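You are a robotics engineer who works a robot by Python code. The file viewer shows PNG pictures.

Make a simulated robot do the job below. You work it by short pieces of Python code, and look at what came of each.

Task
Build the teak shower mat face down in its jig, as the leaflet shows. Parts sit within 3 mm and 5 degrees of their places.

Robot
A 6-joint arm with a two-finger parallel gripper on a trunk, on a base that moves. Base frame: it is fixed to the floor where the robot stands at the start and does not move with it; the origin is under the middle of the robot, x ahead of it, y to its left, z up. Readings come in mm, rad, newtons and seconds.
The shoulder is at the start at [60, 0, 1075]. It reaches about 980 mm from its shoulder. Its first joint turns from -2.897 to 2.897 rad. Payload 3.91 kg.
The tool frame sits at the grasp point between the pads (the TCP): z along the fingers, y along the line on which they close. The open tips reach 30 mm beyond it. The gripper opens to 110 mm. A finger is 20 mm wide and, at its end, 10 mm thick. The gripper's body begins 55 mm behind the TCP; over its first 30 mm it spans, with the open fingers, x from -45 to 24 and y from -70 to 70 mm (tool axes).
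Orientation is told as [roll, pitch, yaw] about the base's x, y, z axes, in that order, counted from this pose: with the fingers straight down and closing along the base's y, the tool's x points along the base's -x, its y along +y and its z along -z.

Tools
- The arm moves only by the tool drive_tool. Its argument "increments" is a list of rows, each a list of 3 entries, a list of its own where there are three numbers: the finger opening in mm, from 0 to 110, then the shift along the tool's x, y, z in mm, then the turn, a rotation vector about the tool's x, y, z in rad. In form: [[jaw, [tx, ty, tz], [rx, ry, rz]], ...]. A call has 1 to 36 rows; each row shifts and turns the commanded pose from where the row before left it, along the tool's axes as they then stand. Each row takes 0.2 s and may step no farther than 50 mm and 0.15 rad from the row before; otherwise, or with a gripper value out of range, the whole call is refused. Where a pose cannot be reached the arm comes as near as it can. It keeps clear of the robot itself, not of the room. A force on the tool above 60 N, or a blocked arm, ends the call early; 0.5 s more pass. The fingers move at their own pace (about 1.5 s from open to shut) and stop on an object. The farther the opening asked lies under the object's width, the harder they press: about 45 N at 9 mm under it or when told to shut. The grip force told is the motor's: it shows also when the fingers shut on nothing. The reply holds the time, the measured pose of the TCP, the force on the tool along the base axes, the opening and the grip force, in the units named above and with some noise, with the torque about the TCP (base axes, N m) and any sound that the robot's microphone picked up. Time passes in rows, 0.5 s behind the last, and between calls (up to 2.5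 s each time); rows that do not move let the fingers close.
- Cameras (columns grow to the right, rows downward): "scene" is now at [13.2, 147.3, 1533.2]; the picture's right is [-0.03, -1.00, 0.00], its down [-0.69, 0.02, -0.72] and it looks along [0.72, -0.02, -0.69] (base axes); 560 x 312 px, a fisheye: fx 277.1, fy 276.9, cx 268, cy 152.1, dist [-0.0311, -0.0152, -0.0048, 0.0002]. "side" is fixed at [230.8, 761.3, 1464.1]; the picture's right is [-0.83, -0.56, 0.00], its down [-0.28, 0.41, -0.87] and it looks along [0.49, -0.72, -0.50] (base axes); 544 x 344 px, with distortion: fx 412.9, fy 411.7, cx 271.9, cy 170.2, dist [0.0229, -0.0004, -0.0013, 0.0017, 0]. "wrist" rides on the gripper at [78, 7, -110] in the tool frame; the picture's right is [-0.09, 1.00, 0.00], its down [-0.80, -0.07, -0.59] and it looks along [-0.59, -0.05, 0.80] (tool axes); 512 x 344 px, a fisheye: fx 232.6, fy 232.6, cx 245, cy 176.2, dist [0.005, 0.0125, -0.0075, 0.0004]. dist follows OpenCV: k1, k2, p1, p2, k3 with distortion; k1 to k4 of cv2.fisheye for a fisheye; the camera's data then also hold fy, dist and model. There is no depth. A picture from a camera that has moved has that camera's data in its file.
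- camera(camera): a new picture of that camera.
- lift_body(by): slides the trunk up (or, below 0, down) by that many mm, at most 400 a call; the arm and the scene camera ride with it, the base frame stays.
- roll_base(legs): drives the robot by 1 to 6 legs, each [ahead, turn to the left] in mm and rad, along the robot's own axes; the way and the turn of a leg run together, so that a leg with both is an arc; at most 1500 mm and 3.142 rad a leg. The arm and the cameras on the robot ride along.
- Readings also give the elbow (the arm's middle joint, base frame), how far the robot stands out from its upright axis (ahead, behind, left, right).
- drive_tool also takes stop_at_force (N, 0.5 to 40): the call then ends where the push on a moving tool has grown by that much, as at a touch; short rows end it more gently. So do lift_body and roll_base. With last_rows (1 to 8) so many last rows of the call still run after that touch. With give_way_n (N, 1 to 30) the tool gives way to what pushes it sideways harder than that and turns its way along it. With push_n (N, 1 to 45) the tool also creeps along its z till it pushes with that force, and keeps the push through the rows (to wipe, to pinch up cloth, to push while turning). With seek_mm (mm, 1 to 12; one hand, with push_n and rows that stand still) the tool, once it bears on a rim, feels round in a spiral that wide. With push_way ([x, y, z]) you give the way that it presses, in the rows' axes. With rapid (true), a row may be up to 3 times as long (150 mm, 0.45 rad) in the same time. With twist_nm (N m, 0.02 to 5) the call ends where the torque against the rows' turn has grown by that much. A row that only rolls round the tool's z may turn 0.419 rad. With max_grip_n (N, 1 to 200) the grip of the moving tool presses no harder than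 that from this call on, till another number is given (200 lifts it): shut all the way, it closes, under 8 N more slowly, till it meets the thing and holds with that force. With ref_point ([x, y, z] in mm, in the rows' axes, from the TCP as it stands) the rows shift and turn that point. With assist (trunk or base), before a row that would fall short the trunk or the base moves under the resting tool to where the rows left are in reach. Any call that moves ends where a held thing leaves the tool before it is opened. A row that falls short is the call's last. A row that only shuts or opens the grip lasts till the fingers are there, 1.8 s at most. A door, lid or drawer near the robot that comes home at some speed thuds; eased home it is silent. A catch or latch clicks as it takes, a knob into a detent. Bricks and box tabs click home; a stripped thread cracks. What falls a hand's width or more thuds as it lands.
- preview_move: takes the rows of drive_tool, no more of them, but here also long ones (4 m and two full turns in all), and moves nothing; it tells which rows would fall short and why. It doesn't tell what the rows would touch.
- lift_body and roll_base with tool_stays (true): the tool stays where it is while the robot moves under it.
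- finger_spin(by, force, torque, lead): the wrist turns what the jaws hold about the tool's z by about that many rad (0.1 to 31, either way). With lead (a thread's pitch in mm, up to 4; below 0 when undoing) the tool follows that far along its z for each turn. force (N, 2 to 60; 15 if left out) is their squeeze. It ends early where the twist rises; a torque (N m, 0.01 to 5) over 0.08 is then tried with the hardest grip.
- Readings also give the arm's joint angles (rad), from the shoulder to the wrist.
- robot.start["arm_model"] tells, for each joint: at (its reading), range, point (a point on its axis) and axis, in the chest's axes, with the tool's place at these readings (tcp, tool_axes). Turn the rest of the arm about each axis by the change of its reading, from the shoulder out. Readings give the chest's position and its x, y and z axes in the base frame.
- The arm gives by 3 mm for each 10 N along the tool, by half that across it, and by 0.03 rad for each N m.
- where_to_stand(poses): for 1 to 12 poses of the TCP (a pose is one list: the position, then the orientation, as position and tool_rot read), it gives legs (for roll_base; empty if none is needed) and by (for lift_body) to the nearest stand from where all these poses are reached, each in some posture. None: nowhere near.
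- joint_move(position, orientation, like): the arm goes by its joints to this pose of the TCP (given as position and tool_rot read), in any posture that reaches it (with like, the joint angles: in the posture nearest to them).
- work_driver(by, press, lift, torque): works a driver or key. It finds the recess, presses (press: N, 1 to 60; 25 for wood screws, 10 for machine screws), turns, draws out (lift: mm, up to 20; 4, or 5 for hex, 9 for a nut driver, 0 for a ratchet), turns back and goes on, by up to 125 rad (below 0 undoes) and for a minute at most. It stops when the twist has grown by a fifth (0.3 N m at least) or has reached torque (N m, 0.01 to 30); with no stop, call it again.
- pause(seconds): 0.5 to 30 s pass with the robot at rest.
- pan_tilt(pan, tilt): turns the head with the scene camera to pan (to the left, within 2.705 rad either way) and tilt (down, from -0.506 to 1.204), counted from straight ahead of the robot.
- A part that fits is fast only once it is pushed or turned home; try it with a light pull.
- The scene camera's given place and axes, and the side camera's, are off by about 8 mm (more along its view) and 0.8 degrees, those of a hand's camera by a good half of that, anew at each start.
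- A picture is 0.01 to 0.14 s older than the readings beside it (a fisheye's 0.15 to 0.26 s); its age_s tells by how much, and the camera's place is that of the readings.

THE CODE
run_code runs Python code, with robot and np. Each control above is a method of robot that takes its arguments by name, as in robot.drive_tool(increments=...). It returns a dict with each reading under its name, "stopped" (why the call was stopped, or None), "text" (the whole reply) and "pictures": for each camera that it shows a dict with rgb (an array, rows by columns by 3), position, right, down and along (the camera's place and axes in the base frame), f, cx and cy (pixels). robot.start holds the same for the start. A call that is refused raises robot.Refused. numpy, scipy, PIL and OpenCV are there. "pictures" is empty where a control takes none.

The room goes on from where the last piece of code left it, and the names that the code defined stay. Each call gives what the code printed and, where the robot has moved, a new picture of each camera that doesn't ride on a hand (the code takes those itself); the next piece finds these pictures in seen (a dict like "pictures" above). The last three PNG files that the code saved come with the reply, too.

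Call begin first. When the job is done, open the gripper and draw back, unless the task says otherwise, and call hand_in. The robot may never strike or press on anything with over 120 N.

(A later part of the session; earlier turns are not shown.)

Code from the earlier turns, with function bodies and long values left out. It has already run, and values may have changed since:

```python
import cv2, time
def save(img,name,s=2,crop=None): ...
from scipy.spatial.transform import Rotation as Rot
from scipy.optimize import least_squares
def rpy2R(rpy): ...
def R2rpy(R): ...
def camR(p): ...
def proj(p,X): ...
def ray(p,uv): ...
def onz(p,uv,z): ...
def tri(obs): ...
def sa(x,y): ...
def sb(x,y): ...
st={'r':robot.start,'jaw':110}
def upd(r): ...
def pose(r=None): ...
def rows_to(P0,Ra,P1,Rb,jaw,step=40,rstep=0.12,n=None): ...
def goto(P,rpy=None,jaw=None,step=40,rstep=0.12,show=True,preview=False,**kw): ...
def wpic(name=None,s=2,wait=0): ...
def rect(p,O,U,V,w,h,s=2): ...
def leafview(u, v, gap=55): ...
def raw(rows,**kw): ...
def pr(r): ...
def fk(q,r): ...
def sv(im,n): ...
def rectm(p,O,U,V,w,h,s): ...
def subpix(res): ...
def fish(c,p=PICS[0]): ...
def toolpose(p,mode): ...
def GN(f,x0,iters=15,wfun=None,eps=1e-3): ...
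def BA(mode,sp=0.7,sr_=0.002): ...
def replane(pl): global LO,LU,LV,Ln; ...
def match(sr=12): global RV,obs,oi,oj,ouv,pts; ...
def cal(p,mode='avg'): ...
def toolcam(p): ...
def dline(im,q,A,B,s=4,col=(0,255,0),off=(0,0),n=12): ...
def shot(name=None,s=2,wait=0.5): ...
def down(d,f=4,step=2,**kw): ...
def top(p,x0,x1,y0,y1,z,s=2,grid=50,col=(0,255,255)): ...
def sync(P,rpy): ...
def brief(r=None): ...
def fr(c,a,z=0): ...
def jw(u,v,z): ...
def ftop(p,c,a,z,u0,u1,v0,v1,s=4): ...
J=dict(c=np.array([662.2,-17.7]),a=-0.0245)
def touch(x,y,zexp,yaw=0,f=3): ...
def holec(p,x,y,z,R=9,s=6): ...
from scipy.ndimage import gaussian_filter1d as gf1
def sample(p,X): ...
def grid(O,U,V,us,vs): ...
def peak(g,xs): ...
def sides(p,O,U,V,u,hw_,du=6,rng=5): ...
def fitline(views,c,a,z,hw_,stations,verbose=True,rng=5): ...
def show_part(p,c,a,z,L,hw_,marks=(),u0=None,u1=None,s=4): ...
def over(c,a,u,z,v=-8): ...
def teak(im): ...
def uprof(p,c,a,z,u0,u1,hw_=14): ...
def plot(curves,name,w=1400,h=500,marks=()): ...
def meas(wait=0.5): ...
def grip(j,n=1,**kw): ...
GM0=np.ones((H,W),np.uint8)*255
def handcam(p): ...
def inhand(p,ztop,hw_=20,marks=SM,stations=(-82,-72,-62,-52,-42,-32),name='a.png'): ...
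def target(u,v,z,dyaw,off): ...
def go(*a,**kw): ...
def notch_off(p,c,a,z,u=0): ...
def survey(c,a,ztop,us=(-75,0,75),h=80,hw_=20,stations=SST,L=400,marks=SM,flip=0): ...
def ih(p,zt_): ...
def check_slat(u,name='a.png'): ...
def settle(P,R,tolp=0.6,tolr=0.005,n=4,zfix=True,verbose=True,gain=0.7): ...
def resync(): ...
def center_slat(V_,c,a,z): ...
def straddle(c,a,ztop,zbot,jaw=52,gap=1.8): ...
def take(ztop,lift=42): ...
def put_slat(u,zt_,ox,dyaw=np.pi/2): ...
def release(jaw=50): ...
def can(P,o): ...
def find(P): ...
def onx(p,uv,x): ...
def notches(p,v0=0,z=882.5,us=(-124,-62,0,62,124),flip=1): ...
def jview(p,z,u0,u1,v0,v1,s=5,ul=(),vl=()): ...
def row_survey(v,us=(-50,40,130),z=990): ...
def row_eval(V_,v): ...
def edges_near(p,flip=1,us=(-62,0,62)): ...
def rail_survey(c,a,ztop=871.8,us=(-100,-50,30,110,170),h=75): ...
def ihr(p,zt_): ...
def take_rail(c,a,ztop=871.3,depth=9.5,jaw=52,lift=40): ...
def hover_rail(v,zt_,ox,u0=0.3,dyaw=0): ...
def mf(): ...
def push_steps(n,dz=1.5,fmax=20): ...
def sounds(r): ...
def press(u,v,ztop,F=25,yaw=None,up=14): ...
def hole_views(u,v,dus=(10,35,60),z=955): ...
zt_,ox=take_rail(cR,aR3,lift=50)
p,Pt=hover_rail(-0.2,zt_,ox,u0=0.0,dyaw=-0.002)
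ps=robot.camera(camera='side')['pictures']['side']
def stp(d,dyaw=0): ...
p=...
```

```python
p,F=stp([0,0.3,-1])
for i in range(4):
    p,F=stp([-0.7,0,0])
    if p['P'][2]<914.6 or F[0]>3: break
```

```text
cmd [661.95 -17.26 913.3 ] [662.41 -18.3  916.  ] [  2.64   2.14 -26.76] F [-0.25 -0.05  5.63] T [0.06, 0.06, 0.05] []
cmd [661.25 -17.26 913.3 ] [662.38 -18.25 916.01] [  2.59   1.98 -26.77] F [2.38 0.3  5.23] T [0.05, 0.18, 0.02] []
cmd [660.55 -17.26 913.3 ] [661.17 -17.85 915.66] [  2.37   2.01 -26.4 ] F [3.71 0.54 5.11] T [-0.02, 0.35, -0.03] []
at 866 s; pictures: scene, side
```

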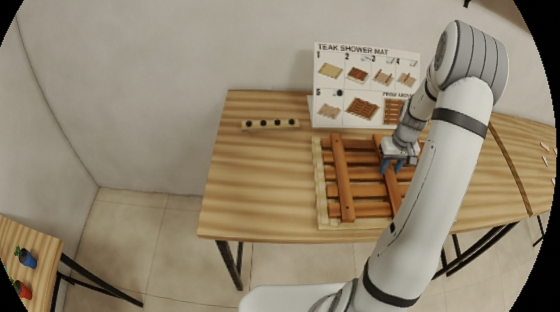

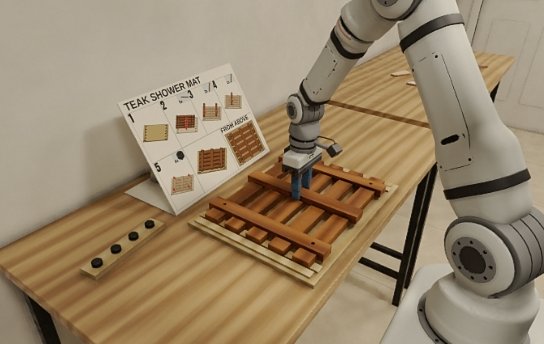

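```python
p,F=stp([0,0,-1.5])
p,F=stp([0.8,0,0])
p,F=stp([0.8,0,0])
if p['P'][2]>913.5:
    p,F=stp([0,0,0],0.006); p,F=stp([0,0,0],-0.012); p,F=stp([0,0,0],0.006)
ihr(p,zt_+.5)
ps=robot.camera(camera='side')['pictures']['side']; save(ps['rgb'],'b.png',7,(220,140,390,250))
```

```text
cmd [660.55 -17.26 911.8 ] [661.77 -17.96 916.37] [  1.16   0.14 -26.22] F [1.81 0.53 8.06] T [0.08, 0.05, 0.09] []
cmd [661.35 -17.26 911.8 ] [661.79 -17.97 916.39] [  1.14  -1.08 -26.26] F [-0.92  0.44  7.68] T [0.0, 0.13, -0.08] []
cmd [662.15 -17.26 911.8 ] [661.97 -17.97 916.32] [  1.09   0.14 -26.2 ] F [-3.43  0.17  7.67] T [0.05, 0.03, 0.12] []
cmd [662.15 -17.26 911.8 ] [662.33 -17.95 915.97] [  1.42   0.16 -24.76] F [-2.79  2.95  7.84] T [-0.02, 0.31, -0.26] []
cmd [662.15 -17.26 911.8 ] [662.5  -17.94 915.96] [  0.95   0.34 -25.79] F [-2.96  2.65  7.72] T [0.04, -0.31, 0.24] []
cmd [662.15 -17.26 911.8 ] [662.68 -17.89 915.95] [  0.82   0.54 -25.61] F [-2.38 -0.04  7.72] T [-0.04, 0.26, -0.07] []
line [-0.    1.25] 0.0159 n 5 / 5 u -72.0 -32.0 res 0.09 width 36.42
at 873 s; pictures: scene, side, b.png
```

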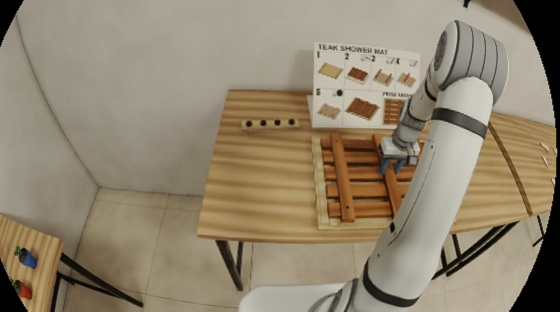

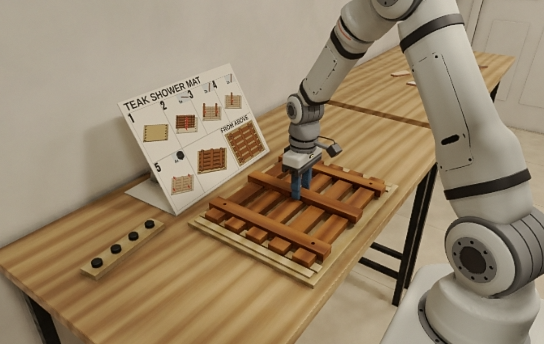

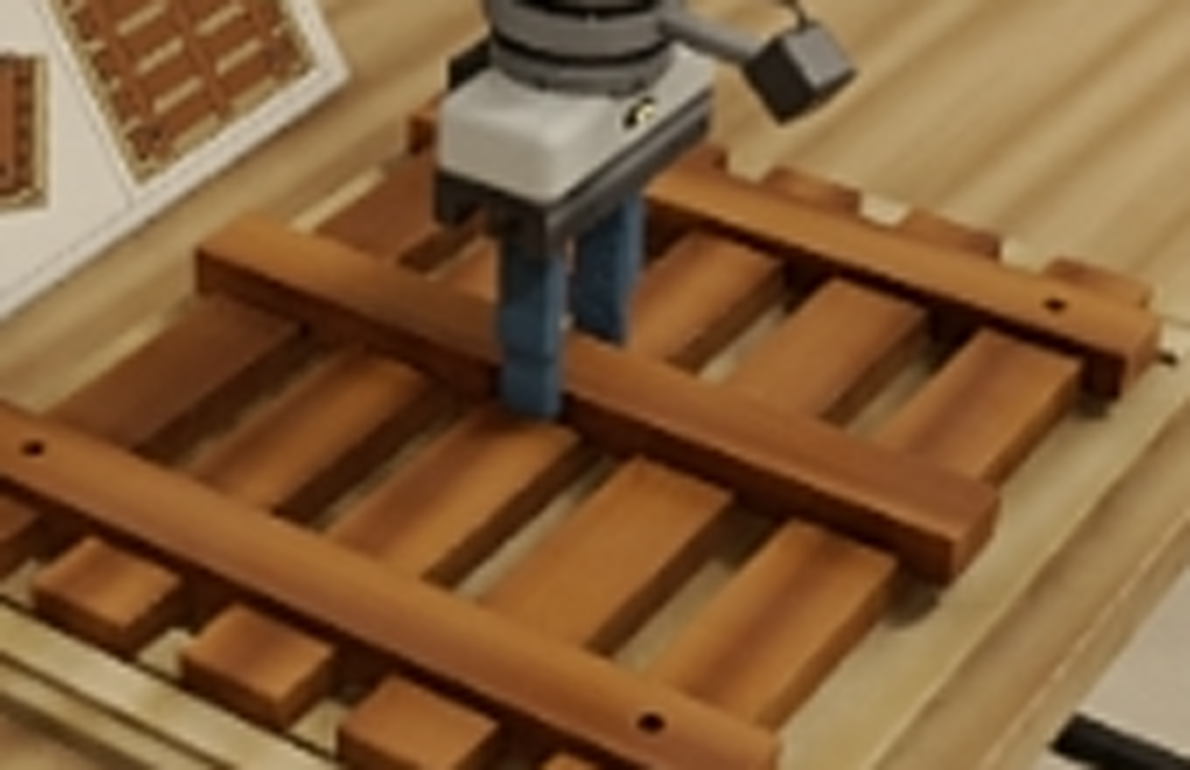

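```python
go([661.8,st['cmd'][0][1],916.3],step=1.5,show=False)
grip(50,2); go(st['cmd'][0]+[0,0,30],step=5,show=False)
go(jw(0,0,975),jaw=110,show=False)
TV=row_survey(0,us=(-70,30,130),z=975)
go(jw(0,40,975),[0,0,J['a']-np.pi/2],show=False)
go(jw(0,75,945),[0,-0.5,J['a']-np.pi/2],step=15,show=False)
pS=shot('b.png',3)
def sideview(p,v,name=None,u0=-170,u1=170,s=4.5,zs=(875.2,882.2,890.2)):
    O,U,V=fr(J['c'],J['a'],0)
    im=rect(p,O+v*V+u0*U+[0,0,905],U,[0,0,-1],u1-u0,50,s).copy()
    im=np.clip(255*(im/255.)**0.6,0,255).astype(np.uint8)
    for z in zs:
        y=int((905-z)*s)
        for x in range(0,im.shape[1],40): cv2.line(im,(x,y),(x+4,y),(0,255,255),1)
    return im
im=sideview(pS,18)
sv(np.vstack([cv2.resize(im[:,:765],None,fx=2,fy=2),cv2.resize(im[:,765:],None,fx=2,fy=2)]),'a.png')
sv(np.hstack([jview(p,895.8,-175,175,-50,50,3.6,vl=(-18,18),ul=(-160,160)) for p in TV]),'c.png')
```

```text
t 874.7 pos [662.4, -18.4, 916.2] rot [0.0, 0.0, -0.026] F [0.2, 0.1, -0.3] T [-0.01, -0.02, -0.01] w 50.0 g 0.0 
    ['mean force: [-0.18, -0.02, -0.38]']
at 887 s; pictures: scene, side, b.png, a.png, c.png
```

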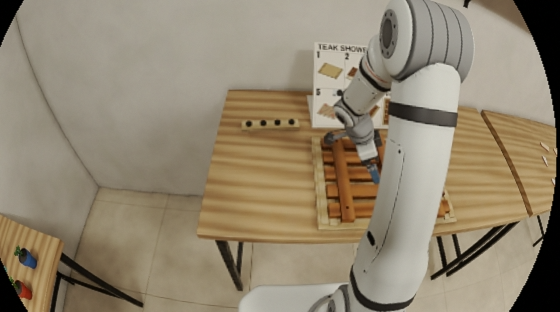

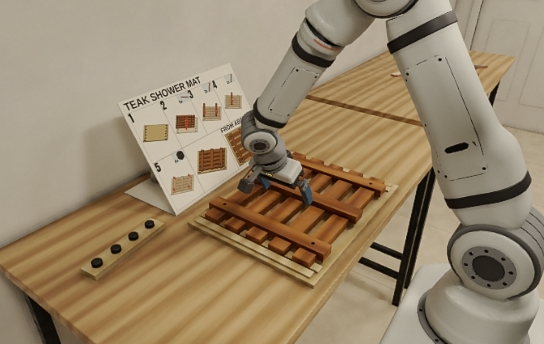

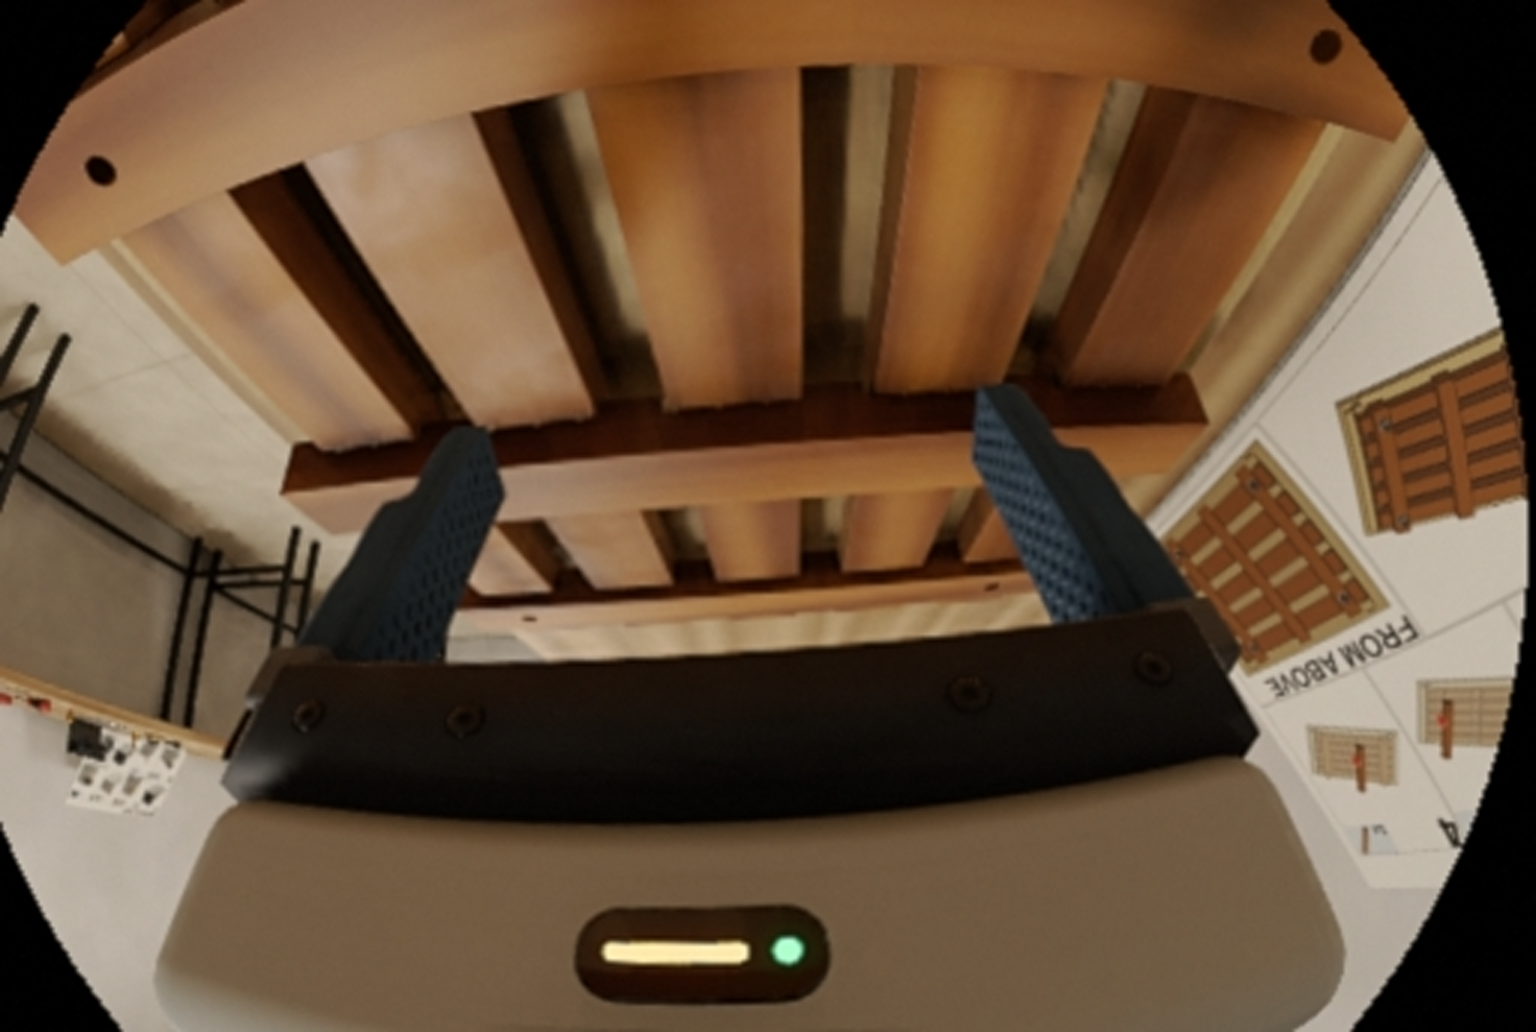

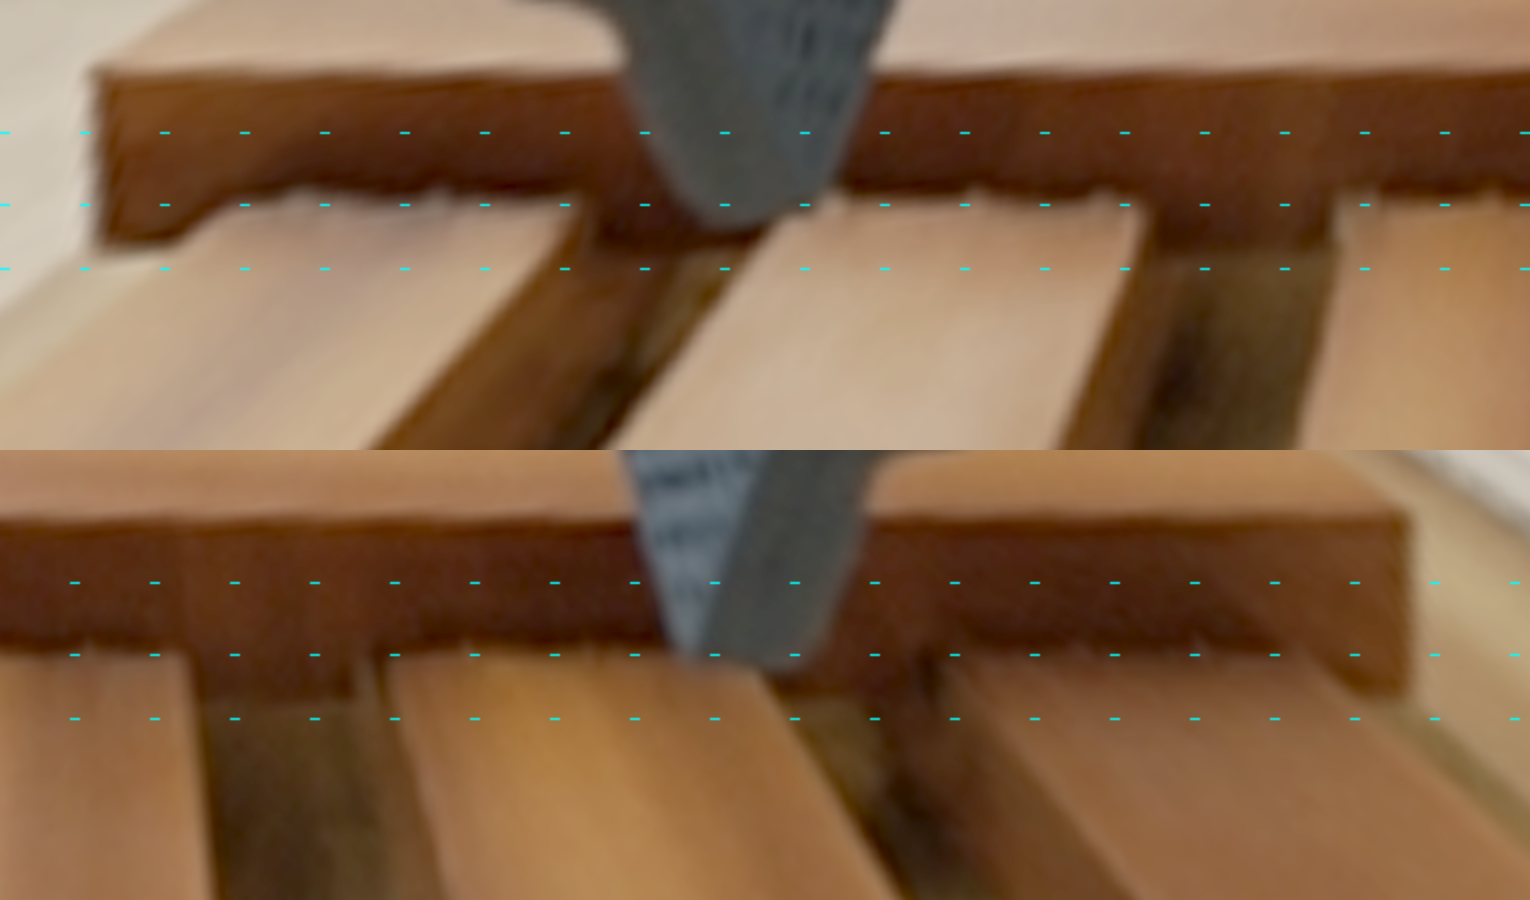

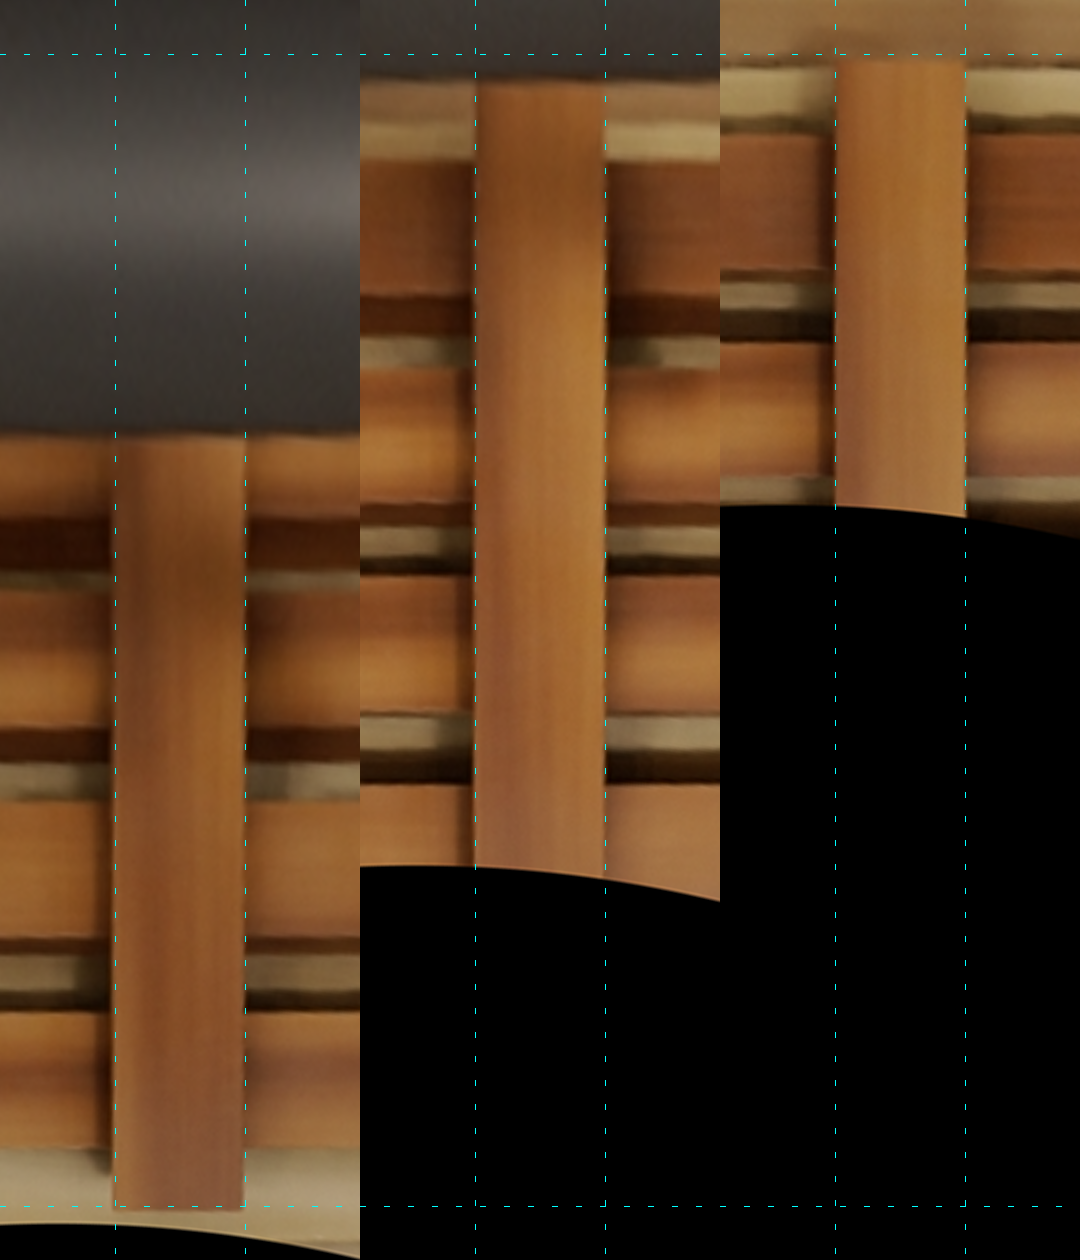

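```python
def uedge(p,u,v0,v1,z,sg,rng=5,fn=None):
    O,U,V=fr(J['c'],J['a'],z); us=np.arange(u-rng,u+rng,0.2); im,m=sample(p,grid(O,U,V,us,np.arange(v0,v1,1.)))
    if not m.all(): return np.nan
    t=(fn or teak)(im.mean(1)); return peak(-sg*np.gradient(gf1(t,2.5)),us)
def slat_edges(p,vr=((-50,-26),(26,50))):
    O,U,V=fr(J['c'],J['a']); uc=(p['position']-O)@U; o=[]
    for u in(-124,-62,0,62,124):
        for sg in(-1,1):
            e=u+20*sg
            if sg*(e-uc)>0 and abs(e-uc)<130:
                d=np.nanmean([uedge(p,e,a,b,882.7,sg)-e for a,b in vr])
                if np.isfinite(d): o.append((e,round(float(d),2)))
    return round(float(uc)),o
import warnings; warnings.filterwarnings('ignore')
TV2=[]
go(jw(0,40,975),[0,0,J['a']-np.pi/2],step=15,show=False); go(jw(0,0,975),[0,0,J['a']],show=False)
for u in(-70,-60,10,70,140,175):
    go(jw(u,-8,960),show=False); TV2.append(shot())
for p in TV+TV2:
    print(slat_edges(p),'ends',round(uedge(p,-160,-12,12,896,-1)+160,2),round(uedge(p,160,-12,12,896,1)-160,2))
```

```text
(-145, [(-104, 1.41), (-42, 1.62)]) ends nan nan
(-46, [(-42, -0.02), (20, 0.03), (82, -0.83)]) ends nan nan
(55, [(42, -0.04), (82, 0.16), (144, 0.01)]) ends nan -1.57
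(-145, [(-104, 1.2), (-42, 1.11)]) ends nan nan
(-135, [(-144, 0.58), (-104, 1.22), (-42, 1.37)]) ends nan nan
(-65, [(-82, 0.08), (-42, 0.46), (20, 0.4)]) ends nan nan
(-4, [(-20, 1.13), (20, 1.3), (82, 1.13)]) ends nan -0.13
(64, [(82, 0.45), (144, 0.26)]) ends nan -1.41
(100, [(144, 0.49)]) ends nan -1.3
at 899 s; pictures: scene, side
```

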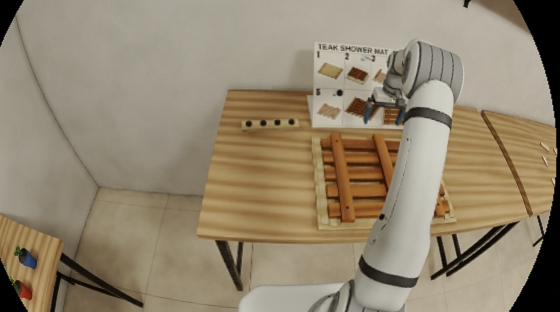

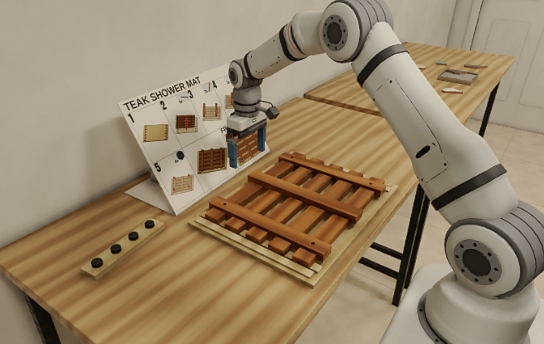

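```python
go(jw(-1,-0.3,960),[0,0,J['a']-0.002],jaw=50,show=False); resync()
p=straddle(jw(-1,-0.3,0)[:2],J['a']-0.002,895.7,895.7-7.5,jaw=50,gap=0)
def rel(p):
    # TCP position along u relative to the slats, from slat edges seen in the picture
    q=dict(p); q['mask']=GM0; O,U,V=fr(J['c'],J['a'])
    d=[np.nanmean([uedge(q,e,a,b,882.7,sg)-e for a,b in((-75,-45),(45,75))]) for e,sg in((-42,1),(-82,-1))]
    return (p['P']-O)@U-np.nanmean(d), np.round(d,2)
print(rel(p))
grip(0,2); p=shot(); r0=rel(p); print(r0,p['P'])
go(st['cmd'][0]+[0,0,1.5],show=False); p=shot(); print(rel(p),p['P']); brief()
O,U,V=fr(J['c'],J['a'])
for i in range(5):
    d=r0[0]+1.9-rel(p)[0]
    if abs(d)<0.35: break
    go(st['cmd'][0]+U*np.clip(d*0.8,-1.2,1.2),step=0.6,show=False); p=shot(); print(rel(p),p['P'],st['r']['ft_force'])
```

```text
settled 0 err [-0.58 -0.56 -0.39] [ 1.46 -0.16 -1.58]
t 904.6 pos [661.5, -18.7, 918.0] rot [-0.002, 0.0, -0.025] F [0.6, 0.0, 0.0] T [0.01, 0.0, 0.0] w 49.5 g 0.0 
[662.16 -18.66 918.22] [ -2.6   -0.8  -25.78]
(np.float64(-1.1361552604403216), array([1.25, 1.  ]))
t 906.0 pos [661.6, -18.6, 918.3] rot [0.0, 0.002, -0.025] F [-0.9, 0.7, -0.4] T [0.06, -0.04, -0.03] w 35.0 g 44.8 
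    ['mean force: [-0.08, -0.08, 0.06]']
(np.float64(-0.8335003948545184), array([1.26, 1.03])) [662.48 -18.75 918.45]
(np.float64(-0.6250279789547779), array([0.71, 0.57])) [662.21 -17.87 919.57]
t 907.5 pos [661.8, -17.8, 920.0] rot [-0.002, 0.002, -0.025] F [0.5, -0.4, -0.1] T [-0.05, 0.01, 0.0] w 35.0 g 44.9 
    ['mean force: [0.43, 0.34, -0.17]']
(np.float64(0.5743946828391828), array([1.56, 1.48])) [664.28 -18.43 918.23] [-0.2, 0.2, 0.6]
(np.float64(0.5323155272290334), array([1.59, 1.53])) [664.28 -18.43 918.23] [0.2, -1.2, 0.2]
(np.float64(0.5175566249049526), array([1.59, 1.56])) [664.28 -18.43 918.23] [0.9, 0.6, -0.8]
(np.float64(0.5417719603051543), array([1.56, 1.54])) [664.28 -18.43 918.23] [0.1, 0.0, -0.3]
(np.float64(1.4718596148642655), array([1.91, 1.69])) [665.47 -17.92 919.96] [-0.3, 0.4, 0.2]
at 912 s; pictures: scene, side, c.png
```

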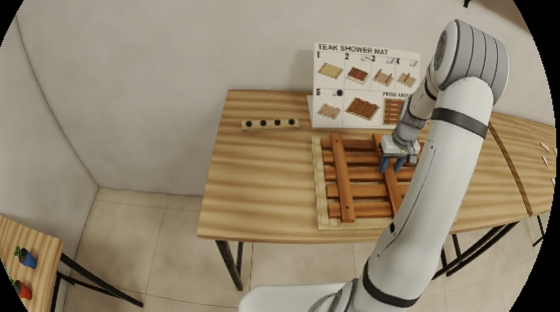

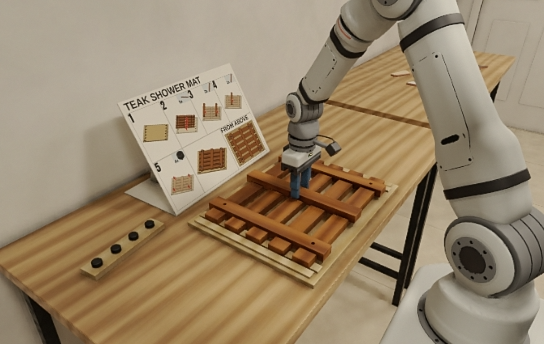

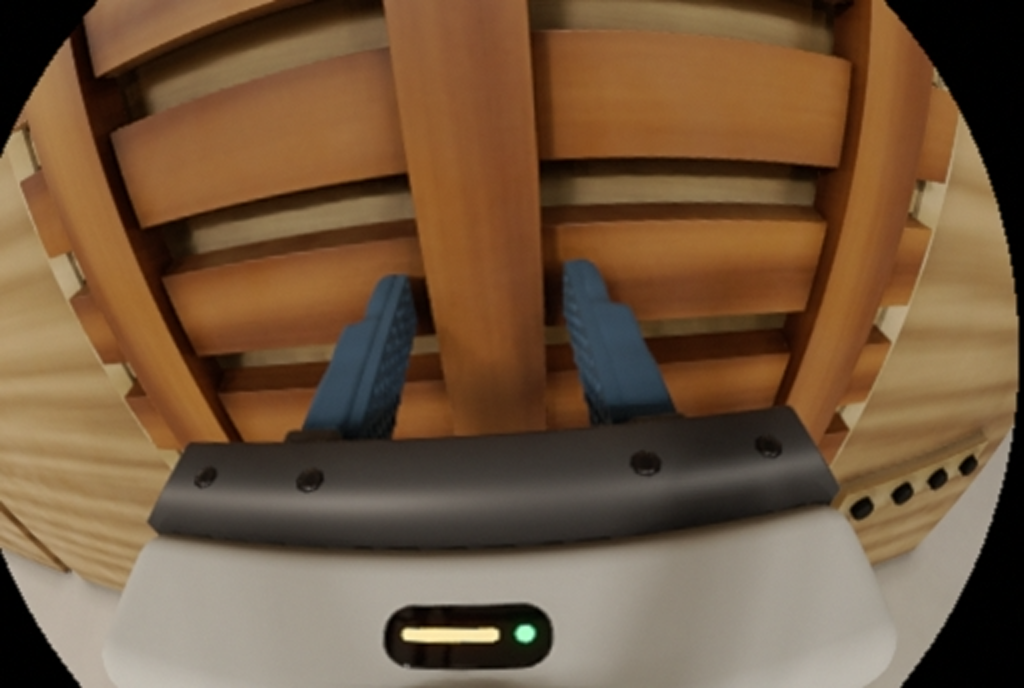

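```python
for i in range(8):
    p,F=stp([0,0,-1.5]); print('   rel',round(rel(p)[0]-r0[0],2))
    if F[2]>9: break
```

```text
cmd [664.07 -18.05 917.81] [664.96 -18.77 917.17] [ -1.08   0.71 -25.48] F [-0.07 -0.05 -0.01] T [0.01, -0.01, -0.02] []
   rel 2.57
cmd [664.07 -18.05 916.31] [663.46 -18.41 915.35] [ -0.88   1.14 -24.59] F [-1.58 -0.24 -0.2 ] T [0.01, 0.08, 0.04] []
   rel 1.96
cmd [664.07 -18.05 914.81] [663.61 -18.66 913.66] [ -1.95   0.63 -25.87] F [-0.45 -0.34 -0.01] T [0.0, 0.02, 0.03] []
   rel 2.05
cmd [664.07 -18.05 913.31] [663.41 -18.47 912.47] [  0.04  -0.26 -25.44] F [-0.5   0.25  0.25] T [0.0, 0.02, -0.01] []
   rel 2.02
cmd [664.07 -18.05 911.81] [663.83 -17.93 912.07] [  0.95  -0.33 -24.9 ] F [-0.44 -0.17  0.07] T [0.02, 0.0, 0.03] []
   rel 1.98
cmd [664.07 -18.05 910.31] [663.8  -17.93 912.08] [  0.98  -0.53 -24.95] F [-0.7  -0.07  2.92] T [0.02, 0.03, 0.03] []
   rel 1.96
cmd [664.07 -18.05 908.81] [663.82 -17.93 912.1 ] [  0.98  -0.71 -24.95] F [-0.84  0.02  7.91] T [0.07, 0.1, 0.01] []
   rel 1.97
cmd [664.07 -18.05 907.31] [663.83 -17.93 912.07] [  0.99  -0.38 -24.95] F [-3.73  0.4  12.42] T [0.03, 0.11, -0.01] []
   rel 1.98
at 923 s; pictures: scene, side
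```

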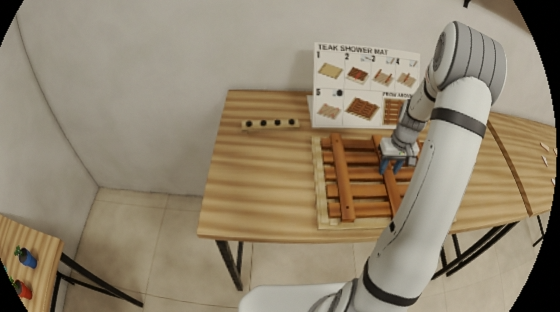

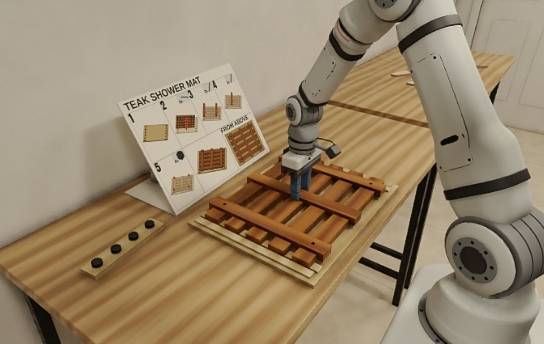

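```python
go([*st['cmd'][0][:2],912],step=2,show=False)
grip(50,2); go(st['cmd'][0]+[0,0,25],step=5,show=False)
go(st['cmd'][0],jaw=0,hold=2,show=False)
for u in(0,-110,110): press(u,0,890.3,F=30)
go(st['cmd'][0]+[0,0,50],show=False)
go([800,340,980],[0,0,0],jaw=110,show=False); resync()
FV=[]
for P in([850,345,950],[900,345,950],[935,345,950]):
    go(P,show=False); FV.append(shot())
sv(np.vstack([top(p,860,930,235,455,876,6,10) for p in FV]),'a.png')
```

```text
t 925.3 pos [664.0, -17.6, 911.8] rot [0.001, 0.0, -0.026] F [-0.8, 0.2, 0.5] T [-0.01, -0.04, 0.01] w 50.3 g 0.1 
    ['mean force: [0.09, -0.13, 0.36]']
press 0 0 touch 889.6 pressed 889.5 F [-1.6   1.01 24.52] []
press -110 0 touch 889.6 pressed 889.5 F [-1.35  1.24 27.71] []
press 110 0 touch 890.5 pressed 890.1 F [ 0.64 -1.73 20.96] []
at 963 s; pictures: scene, side, a.png
```

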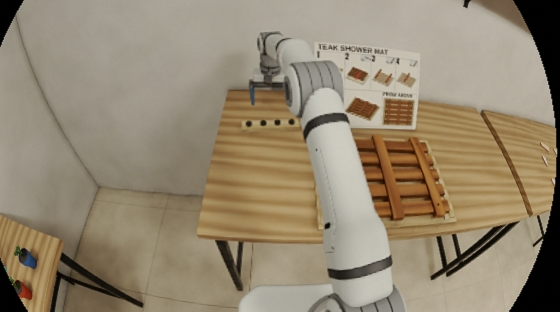

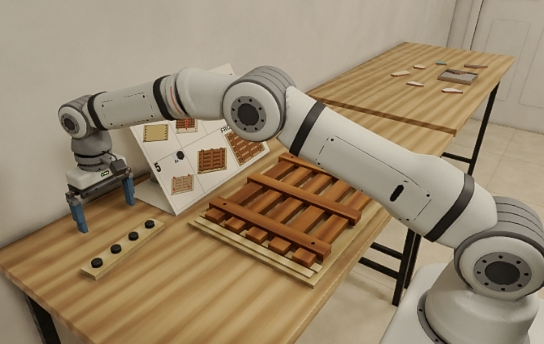

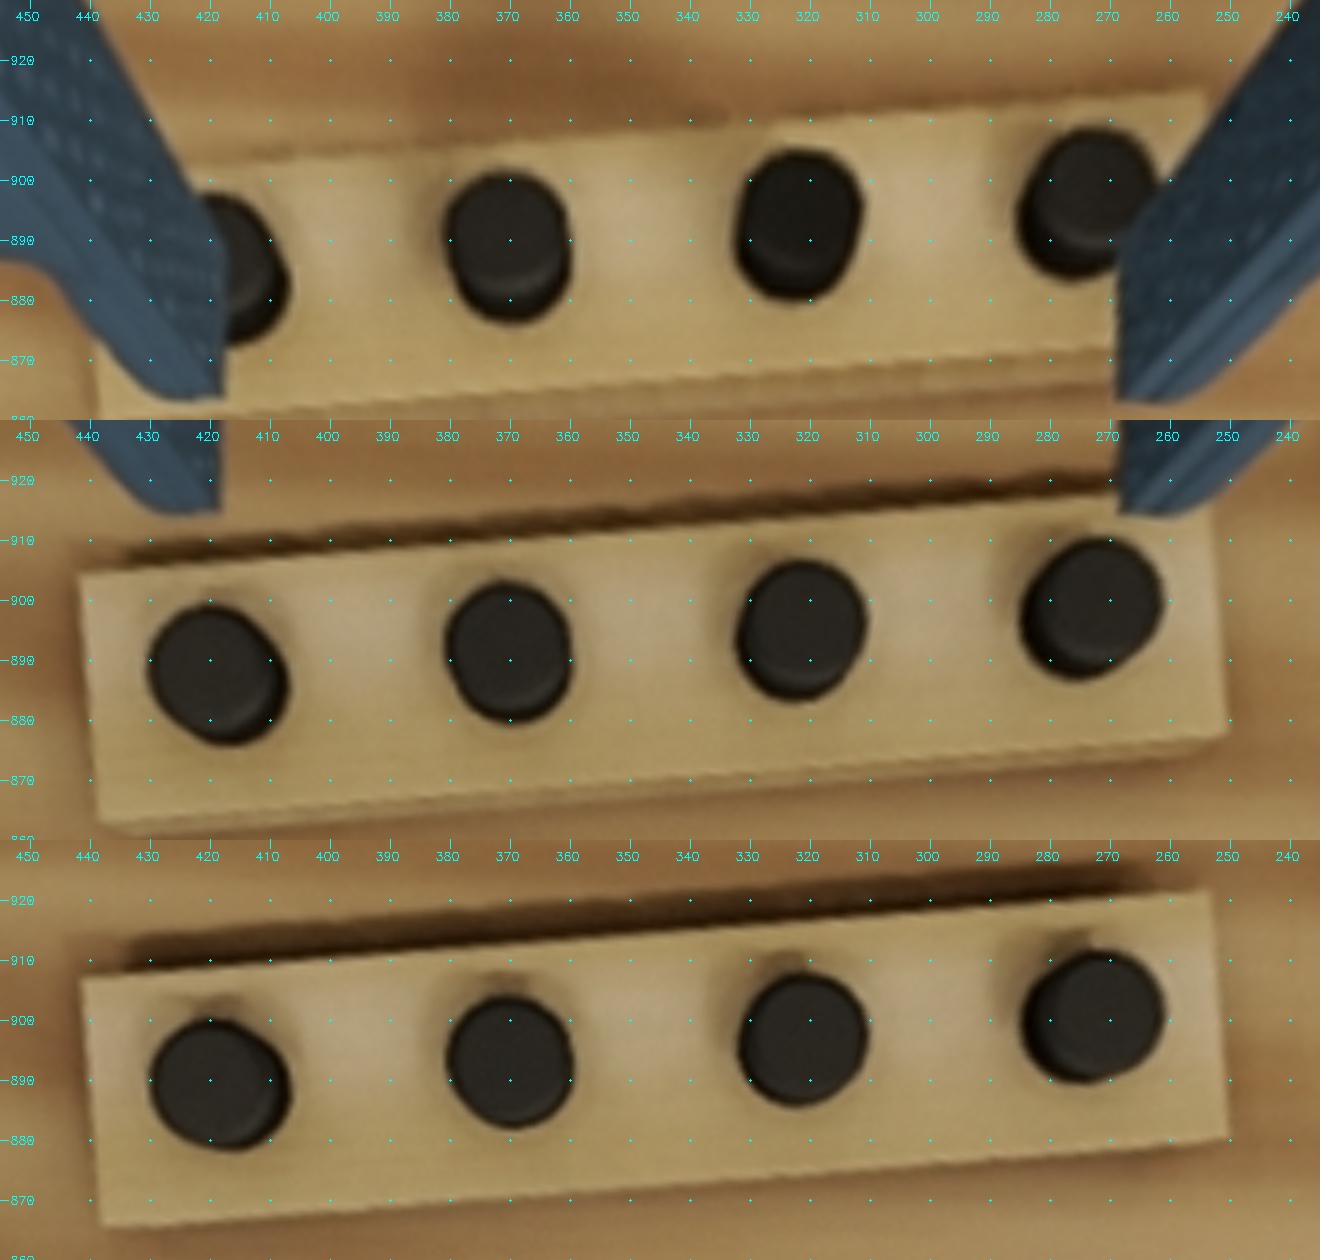

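```python
FE=[np.array([891.0,421.0]),np.array([894.5,370.8]),np.array([898.3,321.0]),np.array([902.2,271.0])]
def sil(p,X,R=17,s=6,z=None):
    im=rect(p,[X[0]+R,X[1]+R,X[2]],[0,-1,0],[-1,0,0],2*R,2*R,s).astype(float)
    return im
def footfit(p,c,ztop,h=8,r=11,s=5,R=20):
    # fit the silhouette of an upright cylinder (top ztop, height h) to the dark blob
    im=sil(p,[c[0],c[1],ztop],R,s)[...,0]
    th=(np.percentile(im,8)+np.percentile(im,75))/2; b=(cv2.GaussianBlur(im,(0,0),1)<th).astype(np.uint8)
    n,l=cv2.connectedComponents(b); b=(l==l[R*s,R*s]).astype(np.uint8)
    cn=max(cv2.findContours(b,cv2.RETR_EXTERNAL,cv2.CHAIN_APPROX_NONE)[0],key=len)[:,0].astype(float)
    Q=np.c_[c[0]+R-cn[:,1]/s,c[1]+R-cn[:,0]/s]; C=p['position']; k=(C[2]-ztop)/(C[2]-ztop+h)
    def f(x):
        A=x[:2];B=C[:2]+(A-C[:2])*k; t=np.clip((Q-A)@(B-A)/((B-A)@(B-A)+1e-9),0,1)
        return np.linalg.norm(Q-A-t[:,None]*(B-A),axis=1)-x[2]*(1+(k-1)*t)
    so=least_squares(f,np.r_[c,r],loss='soft_l1',f_scale=0.3); return so.x,np.sqrt(np.mean(so.fun**2))
for c in FE:
    print([ (np.round(o[0],1).tolist(),round(o[1],2)) for o in [footfit(p,c,870.5) for p in FV[1:]]])
yF=-np.pi/2+0.075
go([880,346,960],[0,0,yF],jaw=0,show=False)
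zh=touch(896.5,346,862,yaw=yF)
```

```text
[([890.5, 421.8, 11.2], np.float64(0.12)), ([890.7, 421.4, 11.3], np.float64(0.36))]
[([894.4, 371.0, 11.2], np.float64(0.16)), ([894.7, 370.7, 11.2], np.float64(0.27))]
[([898.4, 320.3, 11.2], np.float64(0.11)), ([898.7, 320.1, 11.3], np.float64(0.57))]
[([902.3, 269.7, 11.2], np.float64(0.2)), ([902.7, 269.5, 11.3], np.float64(0.94))]
t 970.2 pos [897.6, 346.4, 893.5] rot [-0.001, 0.0, -1.496] F [0.1, -0.3, 0.7] T [0.03, -0.05, 0.02] w 0.2 g 28.8 STOP: stopped in row 10: the force on the tool changed by as much as was asked; the commanded pose now lies on the row's line, as far along as the tool got
t 970.8 pos [897.7, 346.4, 893.5] rot [-0.001, 0.0, -1.496] F [-0.3, -0.2, 0.3] T [-0.02, -0.01, 0.01] w 0.2 g 28.9 
    ['mean force: [-0.25, -0.14, 1.4]']
touch [898.03 346.92 893.43] z 863.4286425789487
at 971 s; pictures: scene, side
```

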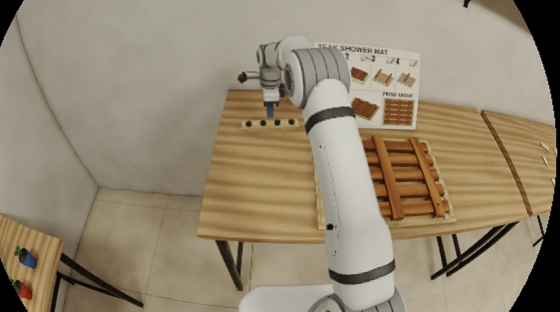

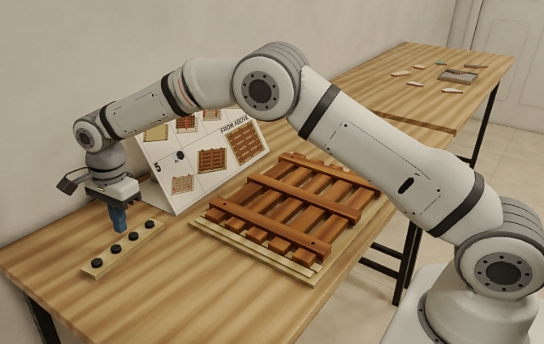

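```python
zf=touch(894.5,370.5,873,yaw=yF)
go([893,375,945],[0,0,yF],jaw=60,show=False,hold=2)
FV2=[]
for P in([892,390,935],[895,345,935],[898,300,935],[901,262,935]):
    go(P,step=15,show=False); FV2.append(shot())
FE2=[]
for c in FE:
    o=[]
    for p in FV[1:]+FV2:
        uv=proj(p,[*c,872])[0]
        if 22<uv[1]<125 and 120<uv[0]<400:
            x,e=footfit(p,c,zf+0.5,h=zf-zh)
            if e<0.4: o.append(x)
    print(np.round(o,1).tolist()); FE2.append(np.mean(o,0)[:2])
print(FE2)
save(FV2[1]['rgb'],'a.png',3)
```

```text
t 975.0 pos [894.9, 369.6, 904.8] rot [-0.001, 0.0, -1.496] F [0.0, 0.4, 1.7] T [0.0, 0.02, -0.02] w 0.2 g 28.3 STOP: stopped in row 9: the force on the tool changed by as much as was asked; the commanded pose now lies on the row's line, as far along as the tool got
t 975.6 pos [894.9, 369.6, 904.8] rot [-0.001, 0.0, -1.496] F [-1.1, -0.4, 1.2] T [-0.01, -0.01, -0.03] w 0.2 g 28.6 
    ['mean force: [-0.88, -0.07, 0.85]']
touch [894.78 370.5  905.14] z 875.1440183514964
[[889.2, 420.5, 10.5]]
[[893.1, 370.7, 10.6], [894.0, 370.3, 10.8]]
[[897.0, 321.0, 10.5]]
[]
Traceback (most recent call last):
  File "code81", line 15, in <module>
    print(np.round(o,1).tolist()); FE2.append(np.mean(o,0)[:2])
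                                              ~~~~~~~~~~~~^^^^
IndexError: invalid index to scalar variable.
at 984 s; pictures: scene, side
```

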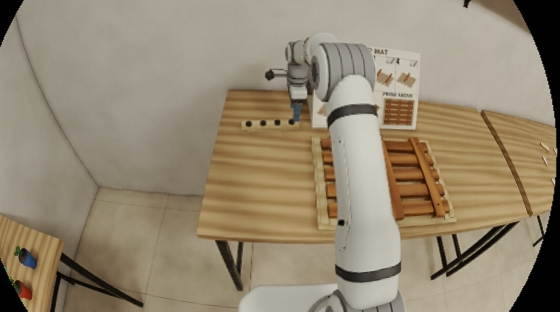

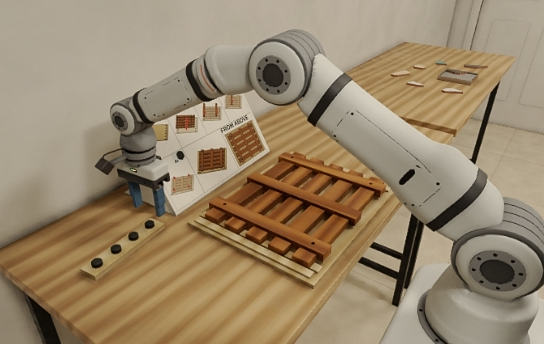

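```python
def contour(p,c,z,s=5,R=21):
    im=sil(p,[c[0],c[1],z],R,s)[...,0]
    th=(np.percentile(im,8)+np.percentile(im,70))/2; b=(cv2.GaussianBlur(im,(0,0),1)<th).astype(np.uint8)
    n,l=cv2.connectedComponents(b); b=(l==l[R*s,R*s]).astype(np.uint8)
    cn=max(cv2.findContours(b,cv2.RETR_EXTERNAL,cv2.CHAIN_APPROX_NONE)[0],key=len)[:,0].astype(float)
    return np.c_[c[0]+R-cn[:,1]/s,c[1]+R-cn[:,0]/s]
def silres(Q,C,z,c,r,z0,z1):
    k0=(C[2]-z)/(C[2]-z0);k1=(C[2]-z)/(C[2]-z1); A=C[:2]+(c-C[:2])*k1;B=C[:2]+(c-C[:2])*k0
    t=np.clip((Q-A)@(B-A)/((B-A)@(B-A)+1e-9),0,1)
    return np.linalg.norm(Q-A-t[:,None]*(B-A),axis=1)-r*(k1+(k0-k1)*t)
FO=[]
for i,c in enumerate(FE):
    for j,p in enumerate(FV+FV2):
        uv=proj(p,[*c,872])[0]
        if 22<uv[1]<(125 if j>0 else 170) and (120<uv[0]<400 if j>0 else 200<uv[0]<300) or (j>2 and 22<uv[1]<185 and 225<uv[0]<265): FO.append((i,j,contour(p,c,872),p['position']))
def f(x):
    dv=x[11:].reshape(-1,2)
    return np.r_[np.concatenate([silres(Q-dv[j],C,872,x[2*i:2*i+2],x[8],x[9],x[10])[::6]/0.3 for i,j,Q,C in FO]),dv.ravel()/0.5]
so=least_squares(f,np.r_[np.ravel(FE),11,864,874,np.zeros(14)],loss='soft_l1'); print(len(FO),so.x,np.median(abs(so.fun))*.3)
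FE=[so.x[2*i:2*i+2] for i in range(4)]
go([860,345,960],[0,0,0],jaw=110,step=20,show=False)
go([845,345,925],[0,-0.7,0],step=15,show=False); p=shot(); save(p['rgb'],'a.png',5,(130,60,380,200))
go([860,345,960],[0,0,0],step=15,show=False)
```

```text
19 [889.26 420.66 893.11 370.44 897.05 320.25 900.98 270.17  11.41 864.45 871.15   0.54   0.78   0.86   0.47   1.4    0.12   0.4   -0.87   0.57  -0.29   1.09
  -0.36   0.19  -0.22] 0.2651666985171195
at 991 s; pictures: scene, side, a.png
```

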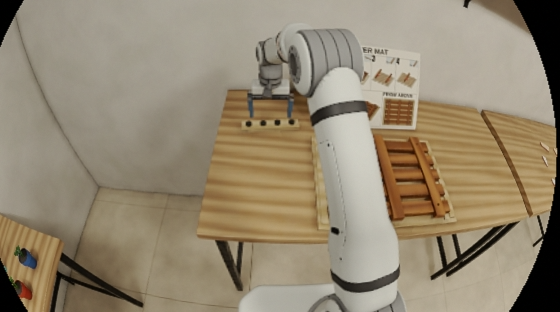

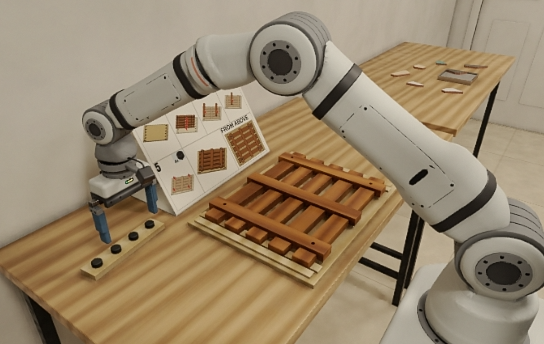

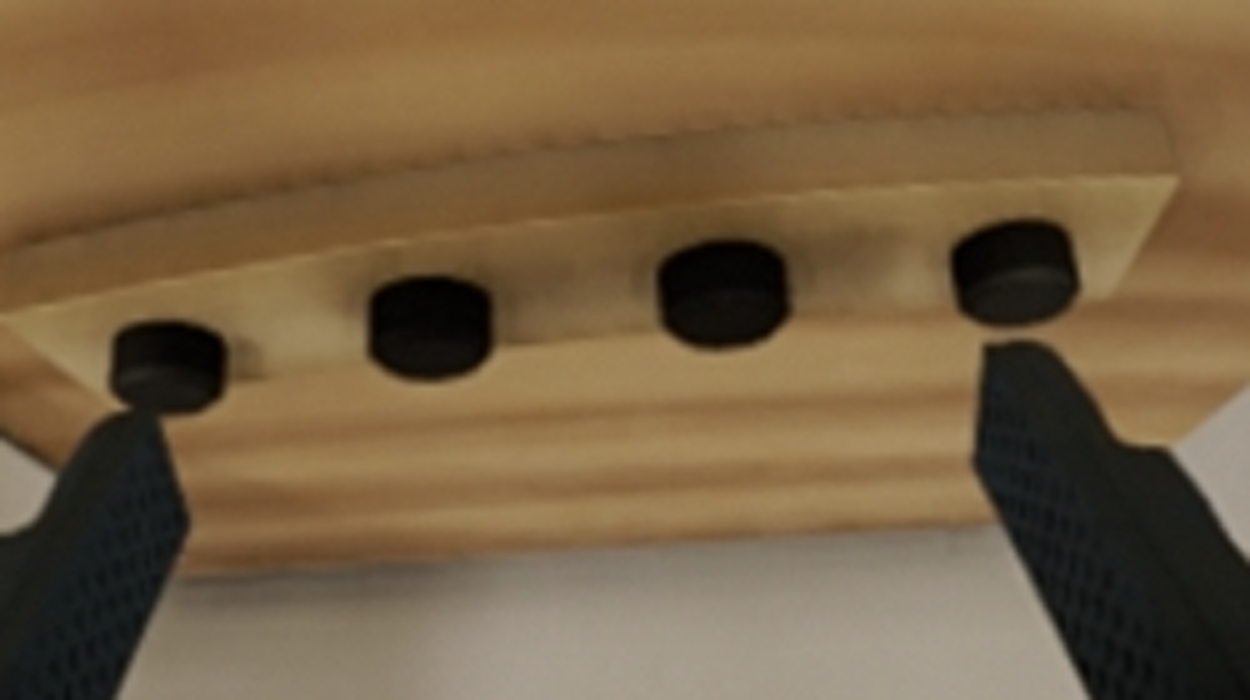

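```python
def foot_in_hand(p,zbot,c0=(0,0),name=None):
    # zbot: height of the head's underside in the hand frame; uses only the near and far arcs
    q=handcam(p); c=np.array(c0,float); C=q['position']; z=zbot+4; r=11.2; pts_=[]
    k0=(C[2]-z)/(C[2]-zbot); k1=(C[2]-z)/(C[2]-zbot-7.3)
    for it in range(2):
        A=C[:2]+(c-C[:2])*k1;B=C[:2]+(c-C[:2])*k0; Q=[]
        for cen,kk,a0 in((B,k0,np.pi),(A,k1,0)):
            for an in a0+np.radians(np.arange(-48,49,6)):
                rs=np.arange(r*kk-4,r*kk+4,0.2); d=np.array([np.cos(an),np.sin(an)]); t=np.array([-d[1],d[0]])
                X=np.concatenate([cen+rs[:,None,None]*d+np.array([-.5,0,.5])[None,:,None]*t,np.full((len(rs),3,1),z)],2)
                im,m=sample(q,X); e=peak(np.gradient(gf1(im.mean(1)[:,0],2)),rs)
                if np.isfinite(e): Q.append(cen+e*d)
        Q=np.array(Q); so=least_squares(lambda x:silres(Q,C,z,x[:2],x[2],zbot,zbot+7.3),np.r_[c,r],loss='soft_l1',f_scale=0.2); c=so.x[:2]
    if name:
        im=ftop(q,[0,0],0,z,-35,35,-35,35,10)
        for a,b in Q: cv2.circle(im,(int((35-b)*10),int((35-a)*10)),1,(0,255,255),-1)
        sv(im,name)
    print('foot in hand',so.x,'res',np.median(abs(so.fun)).round(2)); return c
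def straddle_foot(c):
    go([*c,945],[0,0,yF],jaw=38,step=25,show=False,hold=2); resync()
    go([*c,912],step=10,show=False)
    p=settle([*c,912],[0,0,yF],0.7,0.01,n=3)
    r=go(st['cmd'][0]-[0,0,p['P'][2]-895.6],step=2,stop_at_force=3,show=False)
    p=shot('c.png'); print(p['P'],R2rpy(p['R'])*1000)
    return p,foot_in_hand(p,864.3-p['P'][2],name='a.png')
p,o=straddle_foot(FE[0])
```

```text
settled 3 err [0.17 0.85 0.38] [ 1.41  2.63 -0.52]
[889.49 421.3  895.53] [    1.79    -1.62 -1493.68]
foot in hand [ 1.46 -0.41 11.26] res 0.07
at 1002 s; pictures: scene, side, c.png, a.png
```

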